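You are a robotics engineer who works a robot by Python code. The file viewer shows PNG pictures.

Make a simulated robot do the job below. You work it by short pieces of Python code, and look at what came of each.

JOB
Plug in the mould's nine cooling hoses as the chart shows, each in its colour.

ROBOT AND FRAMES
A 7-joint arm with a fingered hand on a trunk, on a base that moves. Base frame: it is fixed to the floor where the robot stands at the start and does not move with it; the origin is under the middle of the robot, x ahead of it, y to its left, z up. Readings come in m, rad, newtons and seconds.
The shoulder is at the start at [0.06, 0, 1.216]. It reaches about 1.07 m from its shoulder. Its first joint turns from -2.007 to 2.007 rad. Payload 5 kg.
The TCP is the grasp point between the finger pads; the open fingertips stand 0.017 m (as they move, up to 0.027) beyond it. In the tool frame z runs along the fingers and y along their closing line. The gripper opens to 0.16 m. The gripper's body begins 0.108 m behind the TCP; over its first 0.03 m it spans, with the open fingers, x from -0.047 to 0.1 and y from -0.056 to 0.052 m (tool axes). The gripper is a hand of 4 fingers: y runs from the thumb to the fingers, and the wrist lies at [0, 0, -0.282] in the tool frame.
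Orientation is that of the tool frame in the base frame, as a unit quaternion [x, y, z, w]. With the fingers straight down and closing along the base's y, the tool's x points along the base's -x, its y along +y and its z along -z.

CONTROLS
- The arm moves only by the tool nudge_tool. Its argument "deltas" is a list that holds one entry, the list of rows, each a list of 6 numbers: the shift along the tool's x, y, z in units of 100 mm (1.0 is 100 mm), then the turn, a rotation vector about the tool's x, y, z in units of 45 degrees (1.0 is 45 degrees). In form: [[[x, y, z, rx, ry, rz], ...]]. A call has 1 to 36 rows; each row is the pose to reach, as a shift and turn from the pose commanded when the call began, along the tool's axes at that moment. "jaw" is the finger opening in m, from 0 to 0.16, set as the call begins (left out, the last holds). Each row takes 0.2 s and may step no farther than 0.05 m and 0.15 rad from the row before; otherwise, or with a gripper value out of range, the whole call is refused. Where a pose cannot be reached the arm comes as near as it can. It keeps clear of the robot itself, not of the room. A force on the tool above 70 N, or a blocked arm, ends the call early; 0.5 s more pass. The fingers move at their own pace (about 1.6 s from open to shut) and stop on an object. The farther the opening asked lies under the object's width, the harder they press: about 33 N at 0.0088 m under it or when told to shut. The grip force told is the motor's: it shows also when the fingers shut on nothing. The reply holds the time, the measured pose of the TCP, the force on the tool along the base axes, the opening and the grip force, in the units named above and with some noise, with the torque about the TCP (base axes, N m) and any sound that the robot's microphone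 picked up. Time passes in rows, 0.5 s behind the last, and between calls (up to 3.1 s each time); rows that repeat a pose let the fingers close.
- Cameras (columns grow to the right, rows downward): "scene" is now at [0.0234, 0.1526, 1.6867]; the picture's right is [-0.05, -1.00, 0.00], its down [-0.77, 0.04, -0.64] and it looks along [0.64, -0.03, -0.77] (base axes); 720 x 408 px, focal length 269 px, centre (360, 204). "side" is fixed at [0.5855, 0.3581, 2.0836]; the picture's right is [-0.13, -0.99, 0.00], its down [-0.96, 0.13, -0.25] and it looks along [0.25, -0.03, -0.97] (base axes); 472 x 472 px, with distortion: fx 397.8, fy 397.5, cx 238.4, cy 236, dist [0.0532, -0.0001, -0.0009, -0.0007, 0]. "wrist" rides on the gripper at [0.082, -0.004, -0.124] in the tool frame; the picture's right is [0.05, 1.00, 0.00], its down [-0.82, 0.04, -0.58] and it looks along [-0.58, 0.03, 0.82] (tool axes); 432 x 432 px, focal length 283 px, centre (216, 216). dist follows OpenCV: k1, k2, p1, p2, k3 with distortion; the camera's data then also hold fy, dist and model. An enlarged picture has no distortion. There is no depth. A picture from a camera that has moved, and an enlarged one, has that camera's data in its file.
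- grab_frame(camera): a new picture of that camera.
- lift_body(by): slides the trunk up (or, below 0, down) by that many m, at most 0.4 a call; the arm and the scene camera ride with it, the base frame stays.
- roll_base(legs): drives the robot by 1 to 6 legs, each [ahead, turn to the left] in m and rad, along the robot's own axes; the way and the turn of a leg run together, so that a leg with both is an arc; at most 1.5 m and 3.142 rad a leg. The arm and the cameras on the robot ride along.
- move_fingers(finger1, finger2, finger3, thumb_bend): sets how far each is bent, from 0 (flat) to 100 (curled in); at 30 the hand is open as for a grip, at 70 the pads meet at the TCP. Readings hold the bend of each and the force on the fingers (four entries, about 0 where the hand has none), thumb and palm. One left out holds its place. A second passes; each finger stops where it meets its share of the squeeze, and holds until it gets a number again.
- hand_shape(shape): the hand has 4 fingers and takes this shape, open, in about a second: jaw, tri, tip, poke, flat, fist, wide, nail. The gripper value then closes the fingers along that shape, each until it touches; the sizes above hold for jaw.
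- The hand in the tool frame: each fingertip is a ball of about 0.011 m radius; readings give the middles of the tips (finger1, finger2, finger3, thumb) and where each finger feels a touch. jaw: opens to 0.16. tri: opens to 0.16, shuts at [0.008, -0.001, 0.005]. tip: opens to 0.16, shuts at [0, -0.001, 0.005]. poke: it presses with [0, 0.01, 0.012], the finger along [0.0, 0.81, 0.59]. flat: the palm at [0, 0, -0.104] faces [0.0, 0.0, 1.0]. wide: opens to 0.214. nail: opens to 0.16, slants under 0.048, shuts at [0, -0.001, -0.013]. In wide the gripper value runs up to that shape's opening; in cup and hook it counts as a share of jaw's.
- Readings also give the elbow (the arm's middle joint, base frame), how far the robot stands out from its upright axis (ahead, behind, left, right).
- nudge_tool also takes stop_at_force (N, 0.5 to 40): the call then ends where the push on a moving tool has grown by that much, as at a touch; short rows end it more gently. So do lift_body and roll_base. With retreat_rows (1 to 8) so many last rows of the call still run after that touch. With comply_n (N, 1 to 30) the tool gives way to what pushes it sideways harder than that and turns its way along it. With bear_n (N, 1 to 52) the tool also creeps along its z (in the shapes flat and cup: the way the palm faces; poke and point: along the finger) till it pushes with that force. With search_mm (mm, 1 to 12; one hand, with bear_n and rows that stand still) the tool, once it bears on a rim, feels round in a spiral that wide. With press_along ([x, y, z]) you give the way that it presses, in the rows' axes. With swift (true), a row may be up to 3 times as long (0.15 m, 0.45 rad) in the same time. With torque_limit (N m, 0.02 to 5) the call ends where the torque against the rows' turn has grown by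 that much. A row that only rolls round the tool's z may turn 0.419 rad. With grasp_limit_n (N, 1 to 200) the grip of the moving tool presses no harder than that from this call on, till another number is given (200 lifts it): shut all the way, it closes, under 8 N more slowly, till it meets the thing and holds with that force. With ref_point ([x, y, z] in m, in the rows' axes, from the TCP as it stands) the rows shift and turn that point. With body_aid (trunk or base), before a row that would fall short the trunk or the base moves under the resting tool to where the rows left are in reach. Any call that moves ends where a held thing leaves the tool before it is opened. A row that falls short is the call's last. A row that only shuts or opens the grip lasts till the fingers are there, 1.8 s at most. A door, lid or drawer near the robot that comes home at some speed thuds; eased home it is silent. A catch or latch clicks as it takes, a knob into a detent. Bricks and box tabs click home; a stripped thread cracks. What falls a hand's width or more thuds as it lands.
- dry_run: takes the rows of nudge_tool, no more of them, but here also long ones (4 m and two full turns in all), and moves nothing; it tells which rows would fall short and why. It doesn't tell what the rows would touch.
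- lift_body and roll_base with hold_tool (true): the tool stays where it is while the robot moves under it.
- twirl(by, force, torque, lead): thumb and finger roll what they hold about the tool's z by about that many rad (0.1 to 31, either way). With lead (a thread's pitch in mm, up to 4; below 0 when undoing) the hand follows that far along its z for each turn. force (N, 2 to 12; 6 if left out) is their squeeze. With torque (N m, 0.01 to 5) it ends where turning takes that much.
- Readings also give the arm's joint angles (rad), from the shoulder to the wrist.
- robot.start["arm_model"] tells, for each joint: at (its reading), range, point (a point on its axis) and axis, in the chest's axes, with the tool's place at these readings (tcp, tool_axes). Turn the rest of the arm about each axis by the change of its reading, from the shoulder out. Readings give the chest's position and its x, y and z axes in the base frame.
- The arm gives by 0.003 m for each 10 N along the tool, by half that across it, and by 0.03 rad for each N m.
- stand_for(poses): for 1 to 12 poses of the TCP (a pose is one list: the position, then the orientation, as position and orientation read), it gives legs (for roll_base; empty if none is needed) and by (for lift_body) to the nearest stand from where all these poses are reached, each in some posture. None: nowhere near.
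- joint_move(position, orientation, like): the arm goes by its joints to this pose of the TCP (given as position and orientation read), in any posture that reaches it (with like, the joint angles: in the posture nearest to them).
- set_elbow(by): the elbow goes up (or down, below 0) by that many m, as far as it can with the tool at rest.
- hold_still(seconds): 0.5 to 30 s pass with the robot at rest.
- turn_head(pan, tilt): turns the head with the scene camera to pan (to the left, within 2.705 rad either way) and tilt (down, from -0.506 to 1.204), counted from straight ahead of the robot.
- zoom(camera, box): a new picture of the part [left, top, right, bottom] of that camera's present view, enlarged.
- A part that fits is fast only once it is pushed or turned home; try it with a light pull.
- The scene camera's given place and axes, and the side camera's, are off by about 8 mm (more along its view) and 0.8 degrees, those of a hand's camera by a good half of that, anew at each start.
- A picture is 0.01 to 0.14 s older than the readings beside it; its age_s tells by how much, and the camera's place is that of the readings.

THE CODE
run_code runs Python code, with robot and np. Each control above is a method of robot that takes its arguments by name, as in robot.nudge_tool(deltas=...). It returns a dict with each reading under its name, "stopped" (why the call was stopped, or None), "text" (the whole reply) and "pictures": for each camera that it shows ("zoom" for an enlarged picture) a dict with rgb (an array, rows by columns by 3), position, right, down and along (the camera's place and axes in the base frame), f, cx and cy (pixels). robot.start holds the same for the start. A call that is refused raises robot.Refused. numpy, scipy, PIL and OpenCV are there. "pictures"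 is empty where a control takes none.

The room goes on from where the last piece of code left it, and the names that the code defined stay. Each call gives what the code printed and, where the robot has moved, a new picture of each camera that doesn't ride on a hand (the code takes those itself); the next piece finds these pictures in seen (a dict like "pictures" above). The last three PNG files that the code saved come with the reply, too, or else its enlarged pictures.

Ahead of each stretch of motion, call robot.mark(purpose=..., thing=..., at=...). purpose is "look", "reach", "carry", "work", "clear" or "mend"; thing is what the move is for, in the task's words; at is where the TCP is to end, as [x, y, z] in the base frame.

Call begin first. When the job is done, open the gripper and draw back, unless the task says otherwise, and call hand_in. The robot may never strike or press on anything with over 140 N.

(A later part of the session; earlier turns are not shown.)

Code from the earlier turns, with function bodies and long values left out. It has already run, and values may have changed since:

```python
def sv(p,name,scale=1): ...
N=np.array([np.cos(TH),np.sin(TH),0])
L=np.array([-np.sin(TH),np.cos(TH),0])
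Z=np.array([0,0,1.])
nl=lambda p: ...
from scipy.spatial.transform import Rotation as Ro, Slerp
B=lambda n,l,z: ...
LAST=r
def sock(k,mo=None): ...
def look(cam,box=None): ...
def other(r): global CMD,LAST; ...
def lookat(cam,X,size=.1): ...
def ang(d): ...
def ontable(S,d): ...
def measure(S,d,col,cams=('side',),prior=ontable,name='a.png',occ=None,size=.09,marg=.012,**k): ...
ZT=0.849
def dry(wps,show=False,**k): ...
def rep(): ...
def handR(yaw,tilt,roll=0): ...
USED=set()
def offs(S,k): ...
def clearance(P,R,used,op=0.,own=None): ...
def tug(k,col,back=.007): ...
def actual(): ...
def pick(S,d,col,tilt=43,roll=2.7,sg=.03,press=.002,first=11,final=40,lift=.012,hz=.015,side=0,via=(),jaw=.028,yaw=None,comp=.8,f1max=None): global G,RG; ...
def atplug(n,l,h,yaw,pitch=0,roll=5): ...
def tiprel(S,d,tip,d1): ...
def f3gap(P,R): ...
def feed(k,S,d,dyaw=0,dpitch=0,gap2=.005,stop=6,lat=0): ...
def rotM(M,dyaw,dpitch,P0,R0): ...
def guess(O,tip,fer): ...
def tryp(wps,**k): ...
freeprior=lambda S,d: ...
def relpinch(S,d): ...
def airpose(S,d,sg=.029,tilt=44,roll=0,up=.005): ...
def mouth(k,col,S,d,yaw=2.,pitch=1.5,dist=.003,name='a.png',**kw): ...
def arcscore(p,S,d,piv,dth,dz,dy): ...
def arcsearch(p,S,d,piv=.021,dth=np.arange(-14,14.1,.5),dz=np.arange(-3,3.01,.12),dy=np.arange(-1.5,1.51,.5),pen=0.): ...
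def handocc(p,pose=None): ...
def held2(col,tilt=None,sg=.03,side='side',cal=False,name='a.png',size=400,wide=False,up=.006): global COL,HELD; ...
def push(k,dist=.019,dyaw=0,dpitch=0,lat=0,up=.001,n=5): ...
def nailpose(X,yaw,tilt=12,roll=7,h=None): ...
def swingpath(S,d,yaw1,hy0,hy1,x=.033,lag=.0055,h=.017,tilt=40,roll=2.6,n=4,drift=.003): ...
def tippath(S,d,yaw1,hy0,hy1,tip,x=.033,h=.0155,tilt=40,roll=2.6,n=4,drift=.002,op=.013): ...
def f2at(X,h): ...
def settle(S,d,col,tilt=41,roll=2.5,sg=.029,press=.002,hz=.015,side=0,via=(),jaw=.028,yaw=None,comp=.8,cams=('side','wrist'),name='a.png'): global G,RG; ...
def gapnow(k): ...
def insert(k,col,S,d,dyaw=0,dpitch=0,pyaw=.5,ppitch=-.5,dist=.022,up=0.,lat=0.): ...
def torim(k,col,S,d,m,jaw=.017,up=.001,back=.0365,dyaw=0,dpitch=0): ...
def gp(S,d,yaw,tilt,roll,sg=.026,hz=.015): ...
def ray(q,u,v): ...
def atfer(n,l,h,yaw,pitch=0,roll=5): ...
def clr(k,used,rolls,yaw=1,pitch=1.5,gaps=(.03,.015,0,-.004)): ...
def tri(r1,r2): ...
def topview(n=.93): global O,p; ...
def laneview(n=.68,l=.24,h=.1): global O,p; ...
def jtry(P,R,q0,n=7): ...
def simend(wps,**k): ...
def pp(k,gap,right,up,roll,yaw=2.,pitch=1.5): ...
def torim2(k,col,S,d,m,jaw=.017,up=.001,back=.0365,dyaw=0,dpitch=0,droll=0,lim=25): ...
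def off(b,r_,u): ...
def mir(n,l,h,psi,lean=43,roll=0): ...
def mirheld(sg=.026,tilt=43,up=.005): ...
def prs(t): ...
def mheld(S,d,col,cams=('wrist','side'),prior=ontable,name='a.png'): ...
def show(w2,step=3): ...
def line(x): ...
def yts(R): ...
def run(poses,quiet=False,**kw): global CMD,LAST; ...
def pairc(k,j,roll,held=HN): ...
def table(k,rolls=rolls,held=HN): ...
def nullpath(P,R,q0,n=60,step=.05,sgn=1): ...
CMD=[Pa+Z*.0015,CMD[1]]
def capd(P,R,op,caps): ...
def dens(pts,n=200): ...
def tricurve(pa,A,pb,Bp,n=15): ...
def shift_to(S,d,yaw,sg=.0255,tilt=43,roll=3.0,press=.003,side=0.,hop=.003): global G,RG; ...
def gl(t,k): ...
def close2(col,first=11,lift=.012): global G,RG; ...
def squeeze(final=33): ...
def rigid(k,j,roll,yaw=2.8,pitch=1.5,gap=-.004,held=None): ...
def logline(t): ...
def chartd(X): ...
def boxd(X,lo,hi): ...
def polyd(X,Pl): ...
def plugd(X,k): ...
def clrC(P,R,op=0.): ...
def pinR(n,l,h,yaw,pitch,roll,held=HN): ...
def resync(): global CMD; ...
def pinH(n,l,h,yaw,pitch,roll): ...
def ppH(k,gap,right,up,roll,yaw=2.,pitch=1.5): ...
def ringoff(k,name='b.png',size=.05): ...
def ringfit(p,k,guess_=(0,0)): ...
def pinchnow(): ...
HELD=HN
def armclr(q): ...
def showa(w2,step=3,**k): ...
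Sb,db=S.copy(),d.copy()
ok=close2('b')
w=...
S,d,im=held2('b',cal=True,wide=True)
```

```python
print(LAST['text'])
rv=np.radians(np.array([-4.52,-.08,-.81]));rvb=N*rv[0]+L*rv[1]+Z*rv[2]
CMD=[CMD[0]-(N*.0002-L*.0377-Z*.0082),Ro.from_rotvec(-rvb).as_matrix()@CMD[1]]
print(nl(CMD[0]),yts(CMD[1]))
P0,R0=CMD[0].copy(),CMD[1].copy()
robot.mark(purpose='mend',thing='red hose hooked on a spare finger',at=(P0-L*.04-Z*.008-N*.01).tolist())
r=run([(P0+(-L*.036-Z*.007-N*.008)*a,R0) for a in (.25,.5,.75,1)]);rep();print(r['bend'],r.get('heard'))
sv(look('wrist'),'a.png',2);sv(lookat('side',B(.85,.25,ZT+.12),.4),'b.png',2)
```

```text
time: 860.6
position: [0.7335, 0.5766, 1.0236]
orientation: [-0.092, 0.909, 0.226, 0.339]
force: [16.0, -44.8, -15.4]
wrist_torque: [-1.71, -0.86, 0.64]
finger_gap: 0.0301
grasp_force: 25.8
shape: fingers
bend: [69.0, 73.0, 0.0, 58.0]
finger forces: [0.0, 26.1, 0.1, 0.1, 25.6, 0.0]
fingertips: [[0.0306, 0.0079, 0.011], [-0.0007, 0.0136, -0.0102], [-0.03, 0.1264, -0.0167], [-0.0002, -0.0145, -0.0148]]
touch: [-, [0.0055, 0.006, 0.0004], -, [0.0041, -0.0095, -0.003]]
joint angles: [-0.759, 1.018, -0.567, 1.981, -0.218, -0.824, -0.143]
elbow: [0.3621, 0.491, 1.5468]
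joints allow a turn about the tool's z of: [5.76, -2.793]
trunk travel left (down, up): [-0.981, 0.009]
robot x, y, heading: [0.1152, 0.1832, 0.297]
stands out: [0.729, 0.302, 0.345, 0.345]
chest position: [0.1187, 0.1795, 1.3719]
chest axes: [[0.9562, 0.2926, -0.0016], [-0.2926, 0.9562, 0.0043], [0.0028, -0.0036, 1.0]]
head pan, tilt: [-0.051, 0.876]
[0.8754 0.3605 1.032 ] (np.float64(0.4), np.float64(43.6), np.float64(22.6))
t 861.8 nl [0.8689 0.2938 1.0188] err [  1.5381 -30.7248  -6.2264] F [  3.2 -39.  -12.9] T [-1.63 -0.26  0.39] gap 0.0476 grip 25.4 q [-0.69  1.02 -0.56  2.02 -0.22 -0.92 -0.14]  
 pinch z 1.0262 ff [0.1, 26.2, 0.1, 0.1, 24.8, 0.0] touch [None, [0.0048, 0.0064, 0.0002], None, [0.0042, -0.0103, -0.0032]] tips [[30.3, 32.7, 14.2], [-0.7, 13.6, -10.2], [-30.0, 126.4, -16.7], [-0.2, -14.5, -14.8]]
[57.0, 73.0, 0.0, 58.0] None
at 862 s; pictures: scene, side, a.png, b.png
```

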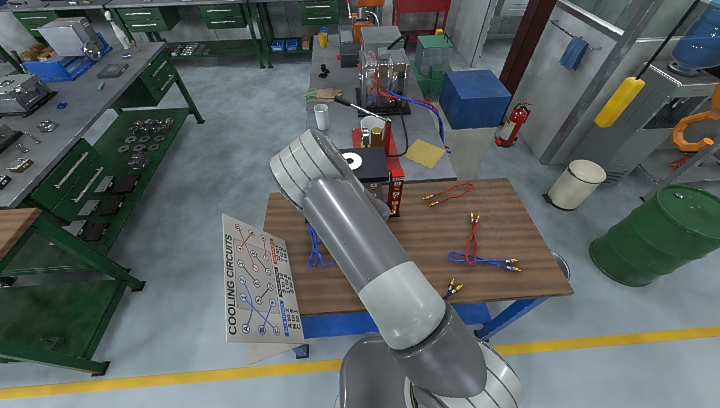

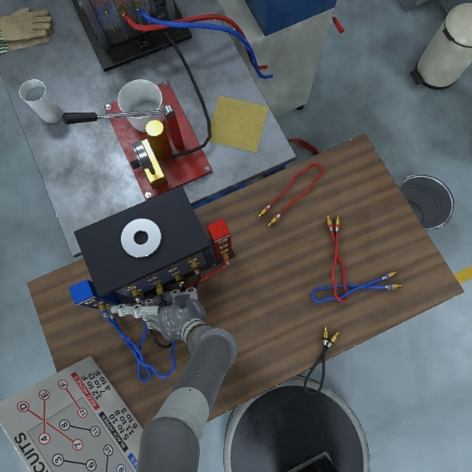

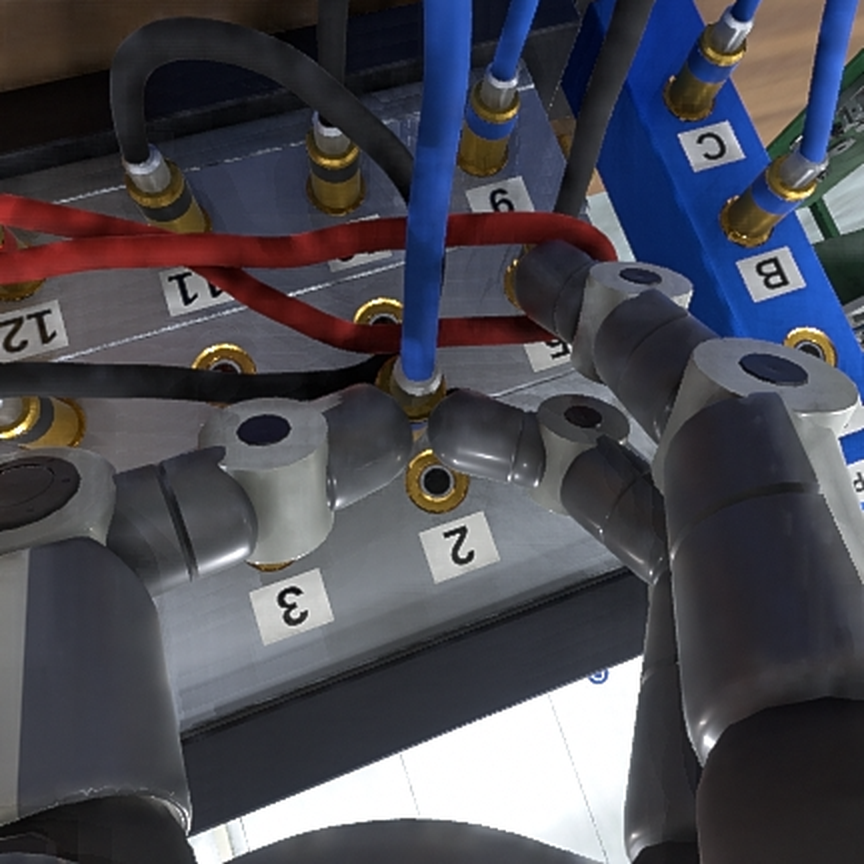

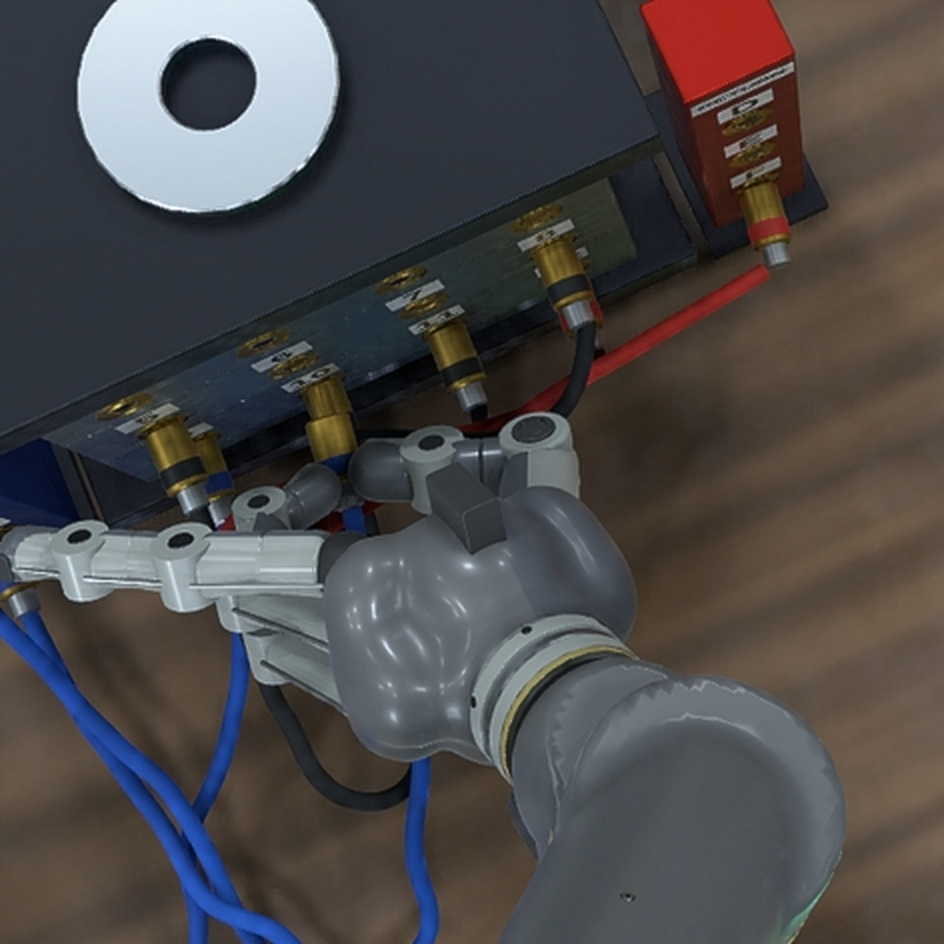

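```python
r=other(robot.move_fingers(finger1=72));print(nl(np.array(r['position'])),nl(np.array(r['force'])).round(1),r['bend'],r.get('heard'));rep()
sv(look('wrist'),'a.png',2);sv(lookat('side',B(.85,.25,ZT+.12),.4),'b.png',2)
```

```text
[0.8662 0.3169 1.0232] [-1.2 -6.5 -2.8] [75.0, 73.0, 0.0, 57.0] None
 pinch z 1.0309 ff [0.0, 25.6, 0.0, 0.0, 27.8, 0.1] touch [None, [0.0056, 0.006, -0.0004], None, [0.0035, -0.0102, -0.0033]] tips [[30.3, 0.3, 1.3], [-0.3, 11.5, -9.5], [-30.0, 126.4, -16.7], [-0.2, -14.5, -14.8]]
at 863 s; pictures: scene, side, a.png, b.png
```

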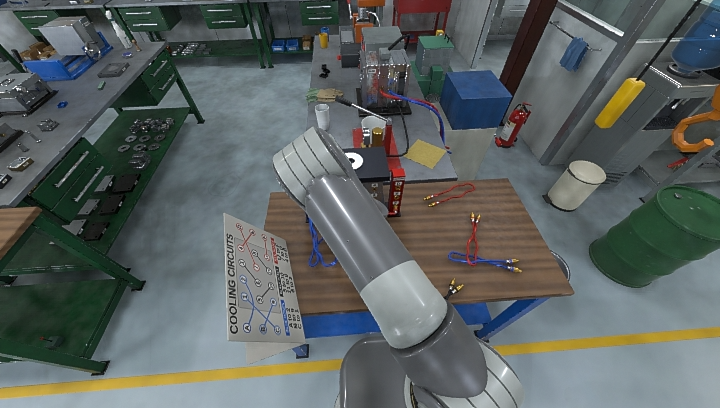

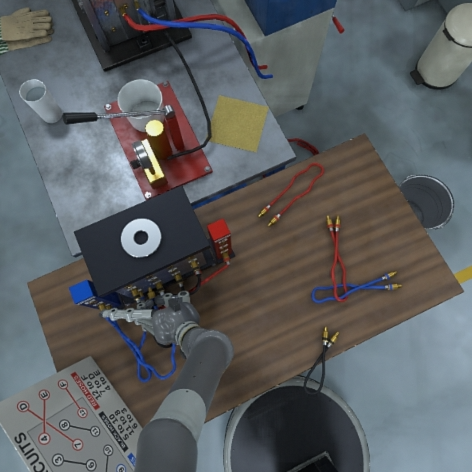

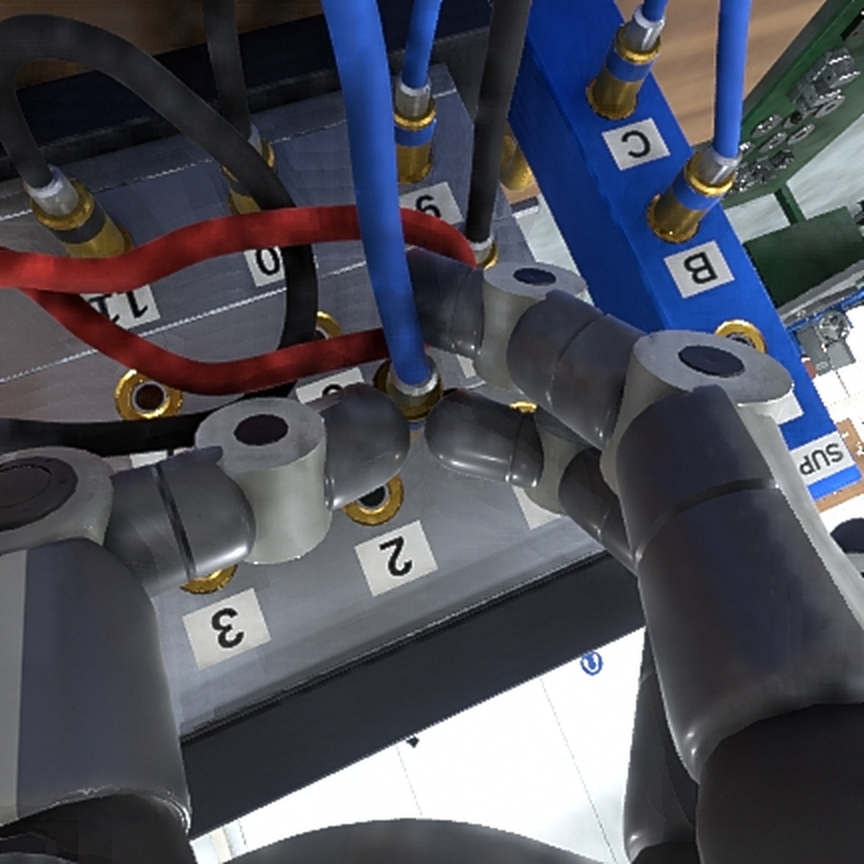

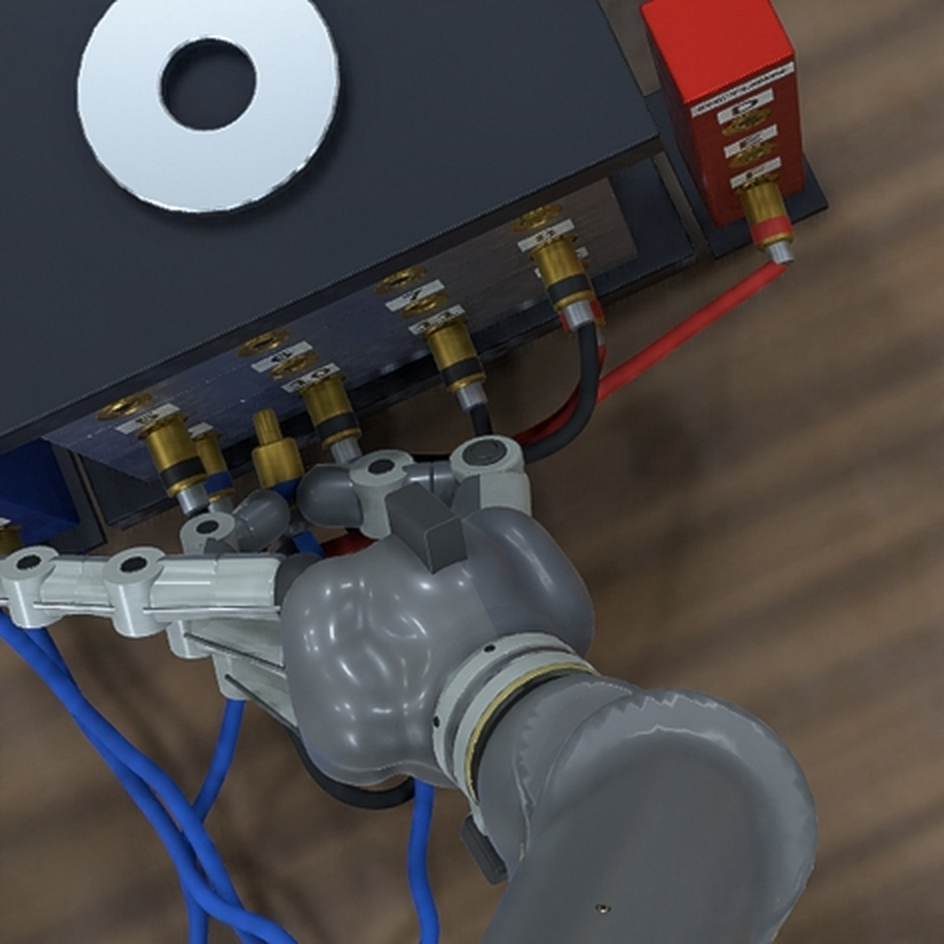

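```python
P0,R0=CMD[0].copy(),CMD[1].copy();print(nl(P0))
w=[(B(.84,.297,ZT+.178),R0),(B(.775,.268,ZT+.19),R0)]
r=run(dry(w,vmax=.016),stop_at_force=8);rep();print(r['bend'],r.get('heard'))
sv(look('wrist'),'a.png',2);sv(lookat('side',B(.82,.22,ZT+.12),.4),'b.png',2)
```

```text
[0.8674 0.3245 1.025 ]
t 867.9 nl [0.7748 0.2667 1.0382] err [-0.1572 -1.2857 -0.8   ] F [ 0.3 -0.6 -1.4] T [-0.03 -0.03 -0.04] gap 0.026 grip 26.8 q [-0.65  0.93 -0.55  2.31 -0.13 -1.2  -0.16]  
 pinch z 1.0445 ff [0.1, 26.5, 0.0, 0.1, 27.0, 0.0] touch [None, [0.0049, 0.0057, 0.0001], None, [0.0044, -0.0104, -0.0029]] tips [[30.7, 5.9, 3.8], [-0.3, 11.5, -9.5], [-30.0, 126.4, -16.7], [-0.2, -14.5, -14.8]]
[72.0, 73.0, 0.0, 57.0] None
at 868 s; pictures: scene, side, a.png, b.png
```

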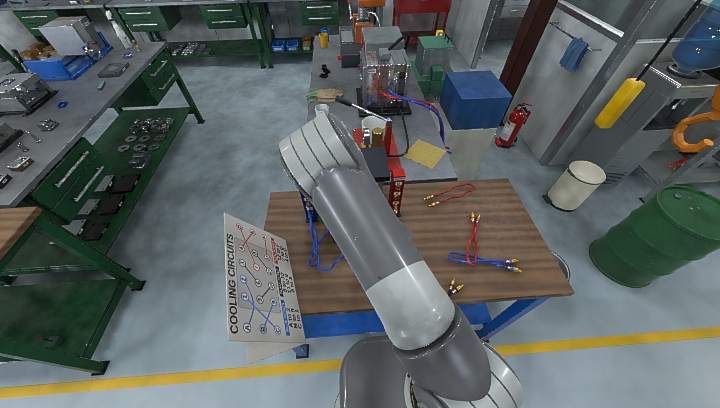

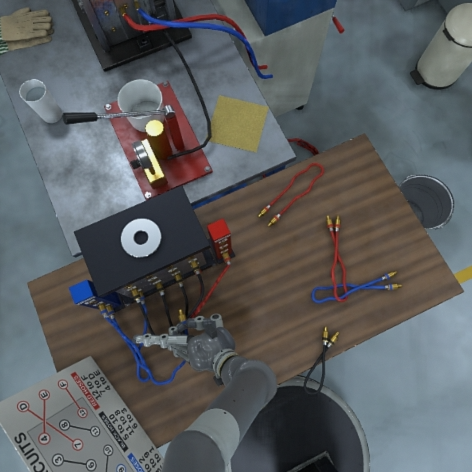

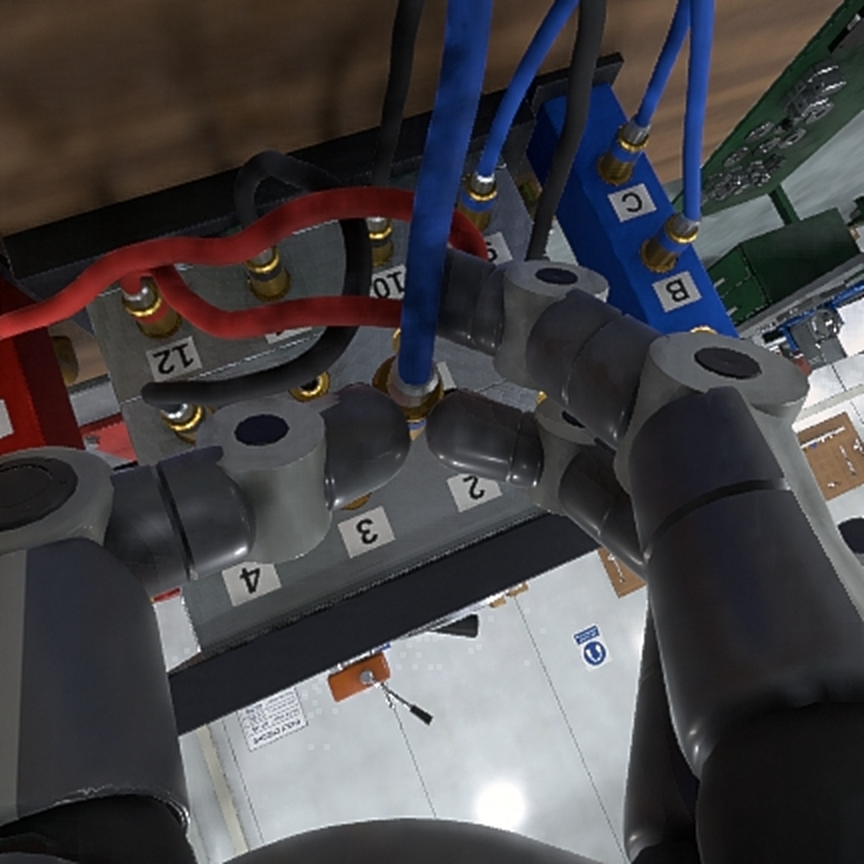

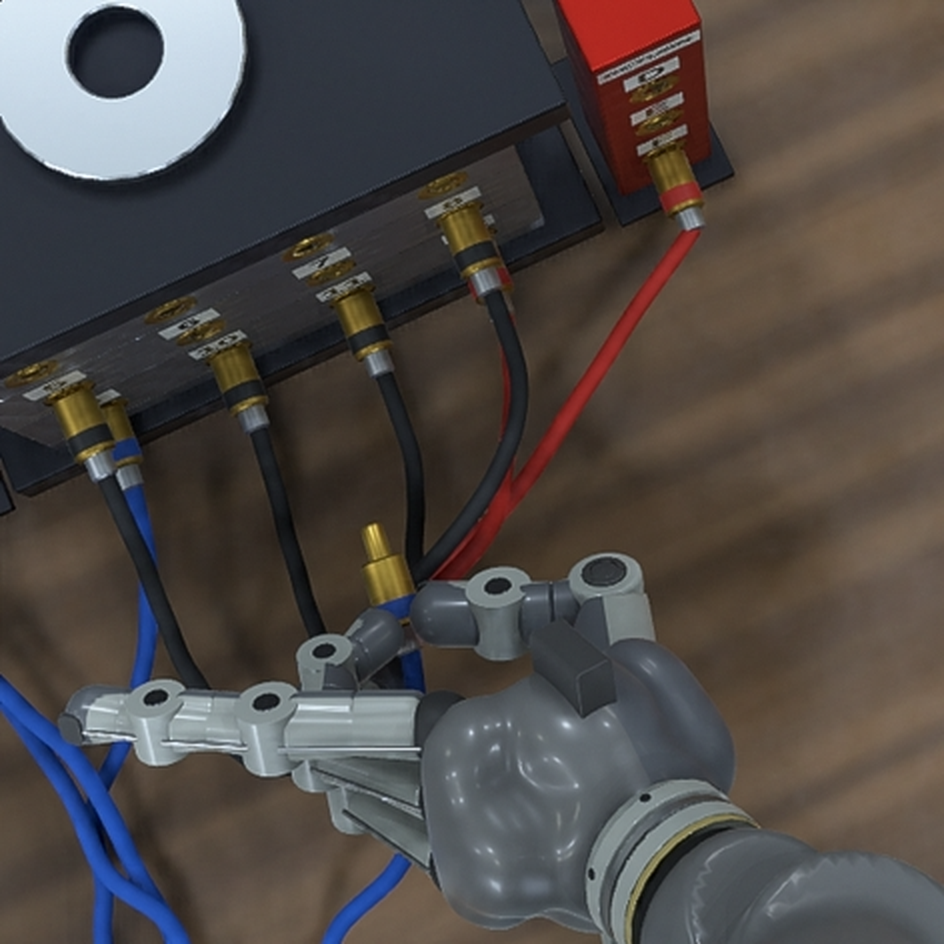

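```python
sv(look('wrist',[170,70,320,220]),'a.png',2)
P,R=actual();X=P+R@np.array([.03,.012,.012]);print(nl(X))
sv(lookat('side',X,.13),'b.png',2);sv(lookat('scene',X,.2),'c.png')
```

```text
[0.7611 0.2889 1.0154]
at 868 s; pictures: a.png, b.png, c.png
```

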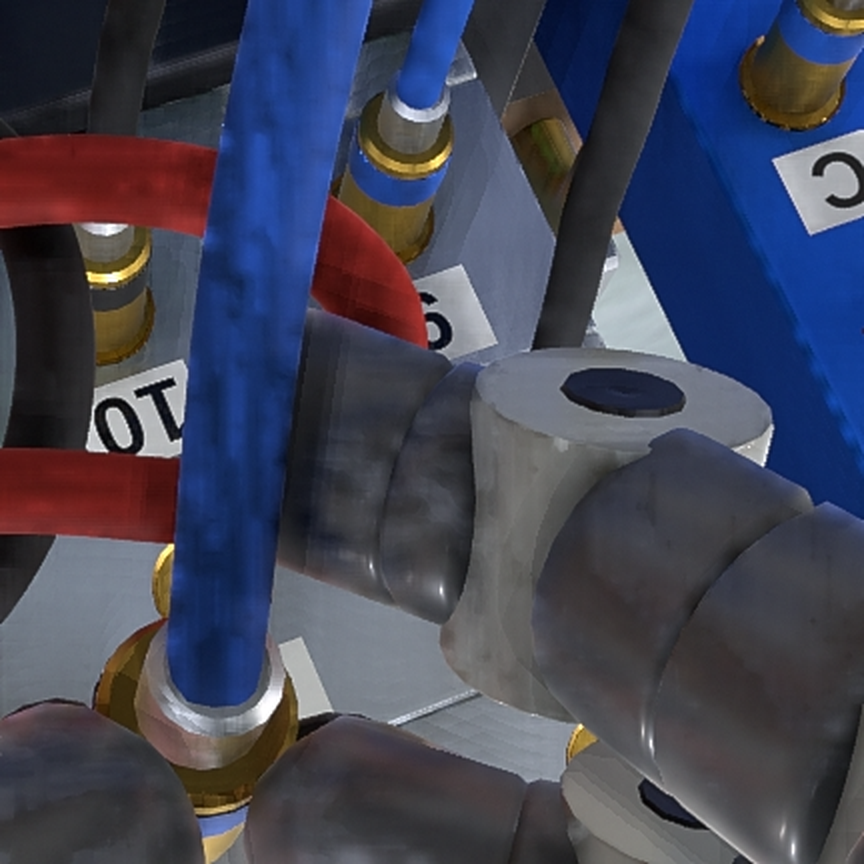

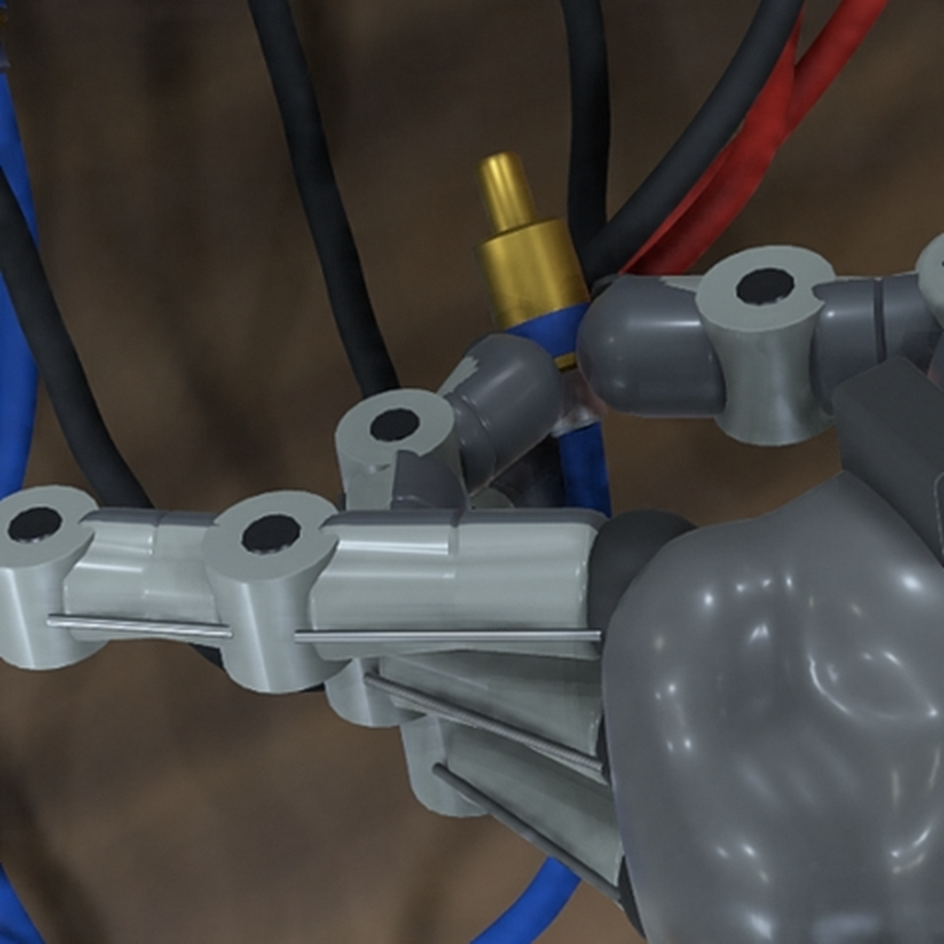

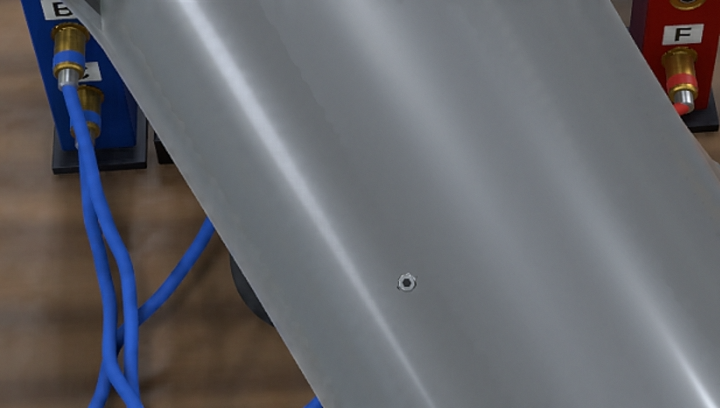

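```python
P0,R0=CMD[0].copy(),CMD[1].copy();ft=np.array([.03,.012,.012]);X=P0+R0@ft
R1=handR(-45,43,8);P1=X-R1@ft
w=[(P1,R1),(P1-R1[:,2]*.02+L*.008,R1)]
showa(w,3)
r=run(dry(w,vmax=.02,wmax=.11,rad=.01),stop_at_force=6);rep();print(r['bend'],r.get('heard'))
sv(look('wrist'),'a.png',2);sv(lookat('side',B(.8,.22,ZT+.12),.4),'b.png',2)
```

```text
[0.765 0.263 0.198] [-0.68  0.92 -0.55  2.31 -0.1  -1.16 -0.17  0.  ] (0.352, array([0.5 , 0.32, 1.58])) (229, 'f1')
[0.759 0.266 0.2  ] [-0.92  0.89 -0.58  2.32  0.18 -0.79 -0.25  0.  ] (0.309, array([0.44, 0.38, 1.59])) (225, 'f1')
[0.753 0.271 0.203] [-1.25  1.01 -0.78  2.19  0.49 -0.24 -0.39  0.  ] (0.259, array([0.36, 0.45, 1.56])) (225, 'cam')
[0.739 0.288 0.218] [-1.45  1.11 -0.94  2.13  0.55  0.08 -0.41  0.  ] (0.226, array([0.3 , 0.49, 1.52])) (204, 'cam')
[0.739 0.288 0.218] [-1.45  1.11 -0.94  2.13  0.55  0.08 -0.41  0.  ] (0.226, array([0.3 , 0.49, 1.52])) (204, 'cam')
10 every row is in reach
t 871.0 nl [0.7473 0.2808 1.0581] err [-0.0666 -3.5151 -0.0913] F [-0.4  0.1 -1.6] T [ 0.03 -0.02 -0.02] gap 0.0266 grip 25.6 q [-1.45  1.11 -0.94  2.13  0.52  0.08 -0.39]  
 pinch z 1.0659 ff [0.0, 26.2, 0.0, 0.0, 25.6, 0.0] touch [None, [0.0047, 0.0065, 0.0], None, [0.0036, -0.0107, -0.0026]] tips [[30.5, 6.6, 3.6], [-0.3, 11.5, -9.5], [-30.0, 126.4, -16.7], [-0.2, -14.5, -14.8]]
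[72.0, 73.0, 0.0, 58.0] None
at 871 s; pictures: scene, side, a.png, b.png
```

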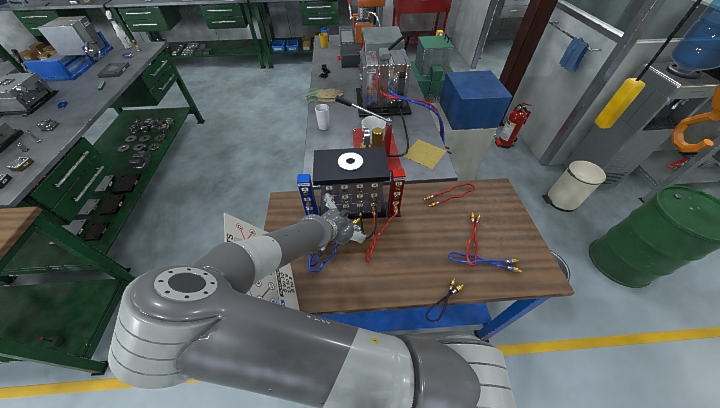

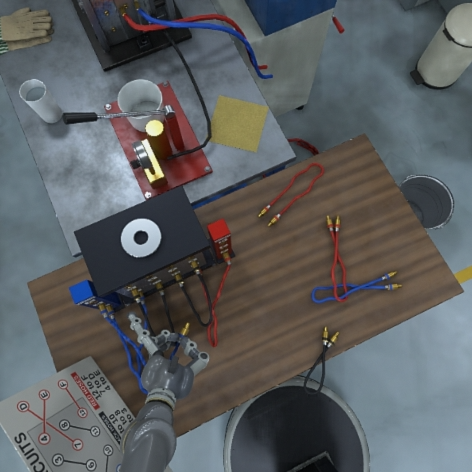

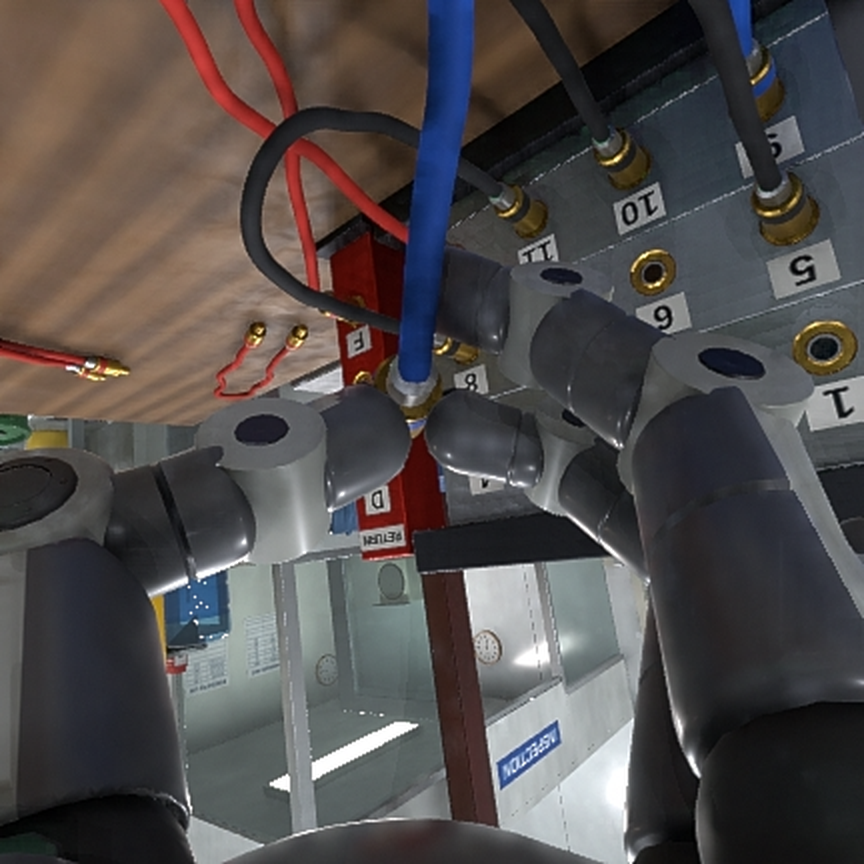

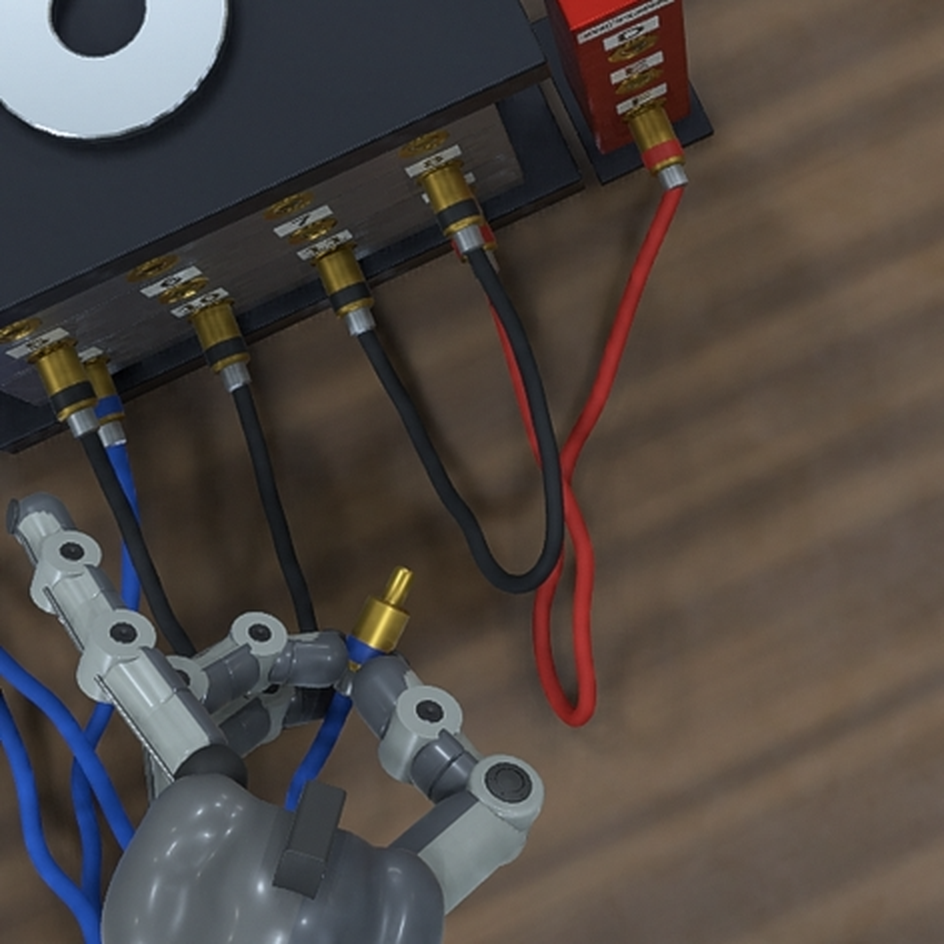

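```python
r=other(robot.move_fingers(finger1=0));rep()
resync()
P,R=actual();T=np.array(LAST['fingertips']);m=P+R@(T[1]*.56+T[3]*.44)
pw=lookat('wrist',m,.07);ps=lookat('side',m,.1);pc=lookat('scene',m,.1)
sv(pw,'a.png',1.5);sv(ps,'b.png',1.5);sv(pc,'c.png')
```

```text
pinch z 1.0676 ff [0.1, 25.8, 0.0, 0.1, 25.3, 0.0] touch [None, [0.0054, 0.0068, 0.0007], None, [0.0039, -0.0103, -0.003]] tips [[29.9, 62.9, 13.0], [-0.3, 11.5, -9.5], [-30.0, 126.4, -16.7], [-0.2, -14.5, -14.8]]
resync [ 1.2 -2.7  0.4] [-0.35  0.03 -0.11]
at 872 s; pictures: scene, side, a.png, b.png, c.png
```

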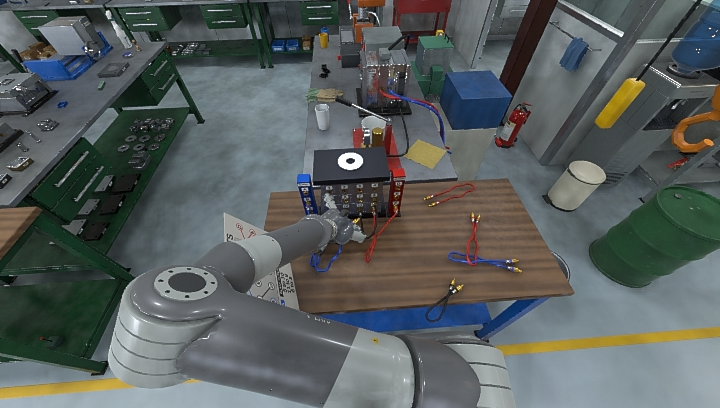

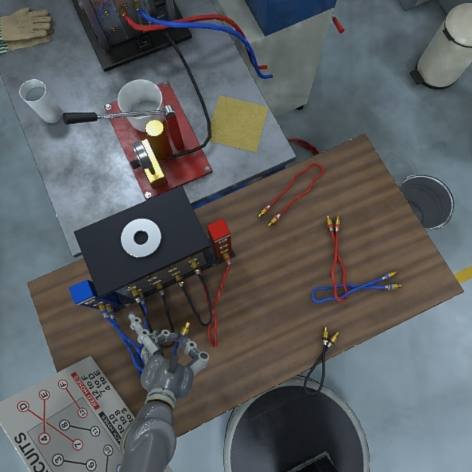

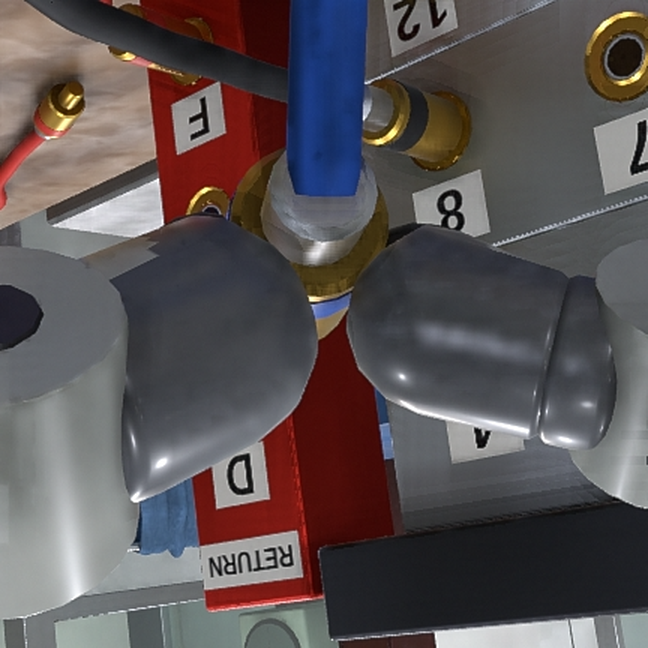

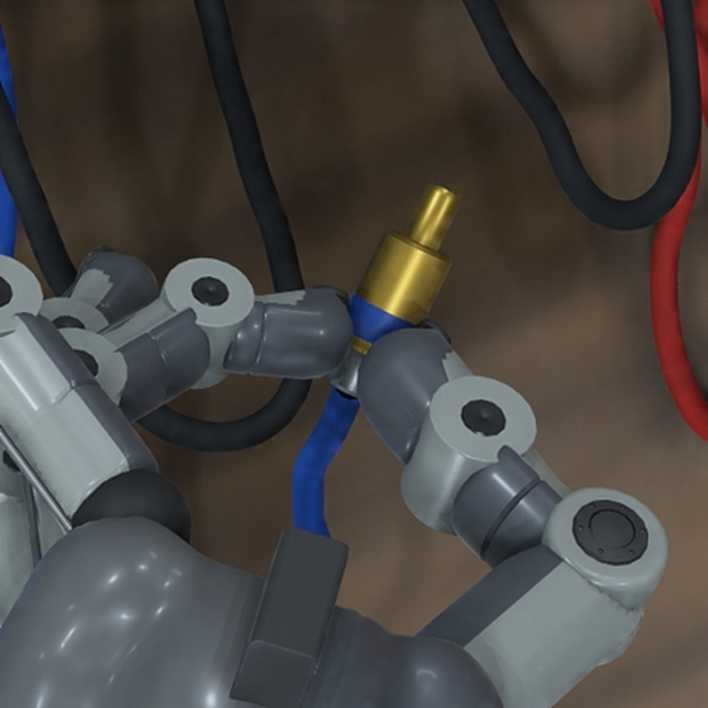

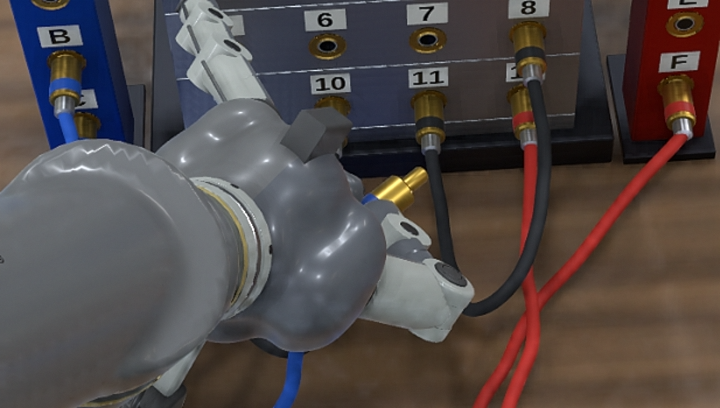

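```python
S,d,im=held2('b',tilt=43,sg=.026,up=.010,wide=True,size=450)
S_,d_,im=measure(S,d,'b',cams=('side','scene','wrist'),occ=handocc,prior=lambda S,d:0. if np.ndim(ontable(Sb,db))==0 else np.zeros(1),name='b.png')
```

```text
plug [0.7593 0.2634 1.0556] (-52.3, 1.6) (15.4, -1.0, -2.0, -1.5, 'alt', 13.8) (9.1, 2.2, 0.7, 1.0) | back 28.3 up 12.0, y -3.3, tilt 39.7 yaw -9.1
plug [0.7589 0.2629 1.0553] (-52.4, 2.8) 402
at 872 s; pictures: a.png, b.png
```

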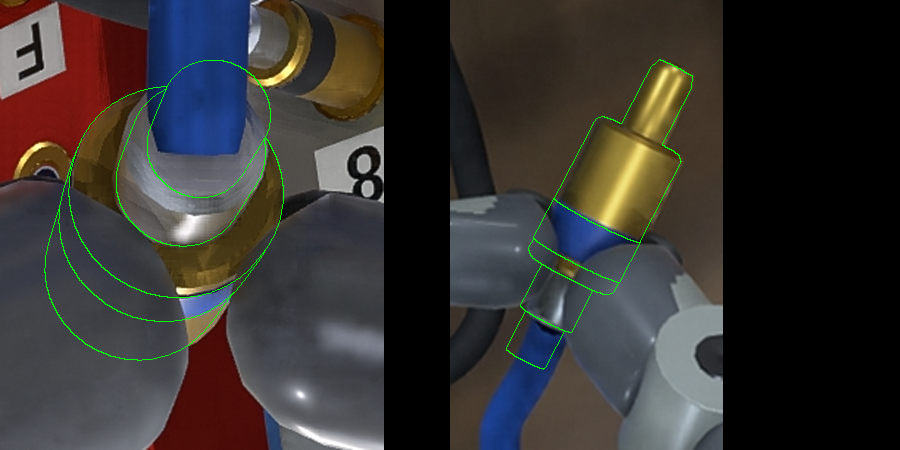

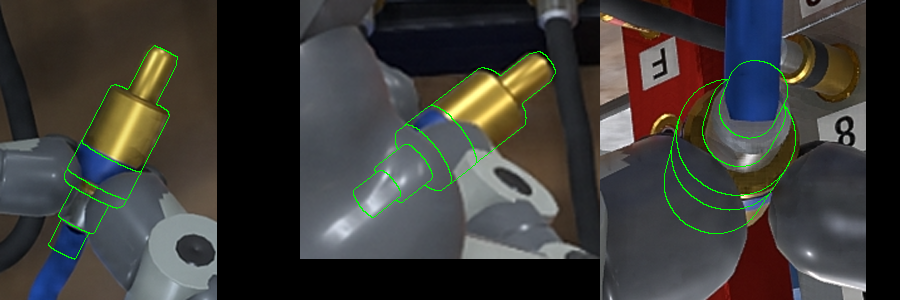

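```python
P,R=actual();Sm=(S+S_)/2;dm=(d+d_)/np.linalg.norm(d+d_);HELD=(R.T@(Sm-P),R.T@dm);print(HELD)
for roll in (3,10,15,20,25): print(roll,[(round(a*1e3,1),b) for a,b in clearance(*ppH('1',-.004,0,0,roll),USED)[:3]])
w=[ppH('1',.085,.02,.004,12,yaw=-8),ppH('1',.05,0,.001,15),ppH('1',.03,0,.001,15)]
showa(w,3)
```

```text
(array([-0.0135, -0.0067,  0.0152]), array([-0.7599, -0.1568,  0.6309]))
3 [(np.float64(9.6), 'th-face'), (np.float64(15.3), 'th-top'), (np.float64(18.3), 'f3-mfL')]
10 [(np.float64(9.4), 'th-face'), (np.float64(17.9), 'f3-mfL'), (np.float64(19.3), 'th-top')]
15 [(np.float64(9.3), 'th-face'), (np.float64(19.7), 'f3-mfL'), (np.float64(22.9), 'th-top')]
20 [(np.float64(9.2), 'th-face'), (np.float64(23.4), 'f2-top'), (np.float64(24.1), 'f3-mfL')]
25 [(np.float64(9.1), 'th-face'), (np.float64(21.7), 'f2-top'), (np.float64(30.0), 'f3-mfL')]
[0.743 0.288 0.218] [-1.43  1.09 -0.92  2.13  0.52  0.04 -0.4   0.  ] (0.23, array([0.31, 0.48, 1.53])) (207, 'cam')
[0.769 0.309 0.211] [-1.22  0.96 -0.74  2.16  0.39 -0.31 -0.47  0.  ] (0.25, array([0.37, 0.44, 1.57])) (191, 'f1')
[0.802 0.335 0.203] [-0.93  0.89 -0.55  2.14  0.07 -0.59 -0.49  0.  ] (0.273, array([0.44, 0.38, 1.59])) (161, 'f1')
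[0.854 0.356 0.198] [-0.66  0.91 -0.41  1.98 -0.32 -0.69 -0.43  0.  ] (0.301, array([0.5 , 0.32, 1.58])) (157, 'f1')
[0.865 0.356 0.198] [-0.64  0.92 -0.4   1.95 -0.35 -0.67 -0.41  0.  ] (0.304, array([0.5 , 0.32, 1.58])) (159, 'f1')
11 every row is in reach
at 872 s; pictures: scene, side
```

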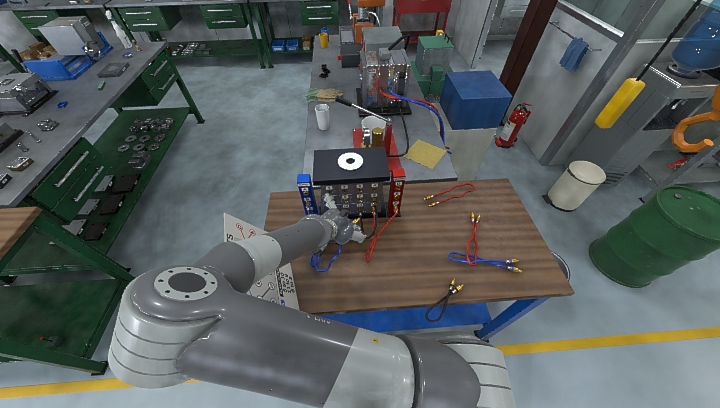

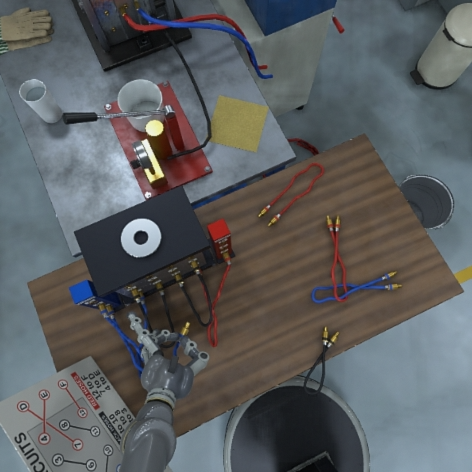

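```python
w=[ppH('1',.085,.02,.004,5,yaw=-10),ppH('1',.05,0,.001,4,yaw=.5),ppH('1',.03,0,.001,4,yaw=.5)]
robot.mark(purpose='carry',thing='second plug of the blue hose from C, to port 1',at=ppH('1',0,0,0,4)[0].tolist())
r=run(dry(w,vmax=.028,wmax=.11));rep();resync()
H0=HELD
P,R=actual();print('pred',offs(P+R@HELD[0]+R@HELD[1]*.014,'1'),ang(R@HELD[1]))
S,d,im=held2('b',cal=True,size=450);print(offs(S+d*.014,'1'))
sv(look('wrist'),'b.png',1.6);sv(lookat('scene',sock('1'),.15),'c.png')
```

```text
t 875.1 nl [0.873  0.3618 1.0371] err [ 0.141  -0.7401 -0.6966] F [-0.2  0.2 -0.8] T [ 0.02 -0.02 -0.01] gap 0.08 grip 25.1 q [-0.78  0.92 -0.47  1.92 -0.24 -0.44 -0.62]  
 pinch z 1.0455 ff [0.0, 25.5, 0.0, 0.0, 25.3, 0.0] touch [None, [0.0043, 0.006, 0.0005], None, [0.0047, -0.0105, -0.0037]] tips [[30.5, 71.8, 10.7], [-0.3, 11.5, -9.5], [-30.0, 126.4, -16.7], [-0.2, -14.5, -14.8]]
resync [-0.3 -2.1 -1.8] [0.09 0.05 0.05]
pred [-16.2  -1.5  -0.1] (0.3, 1.5)
sockets 1 [-0.3 -0.3] [0. 0.]
plug [0.8949 0.3575 1.0321] (-0.5, 2.7) (11.0, 1.0, -1.5, 0.0, 'alt', 10.3) (11.7, 0.0, 0.0, 0.2) | back 29.2 up 14.2, y -3.7, tilt 37.7 yaw -9.7
[-15.   -1.9  -1.2]
at 875 s; pictures: scene, side, a.png, b.png, c.png
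```

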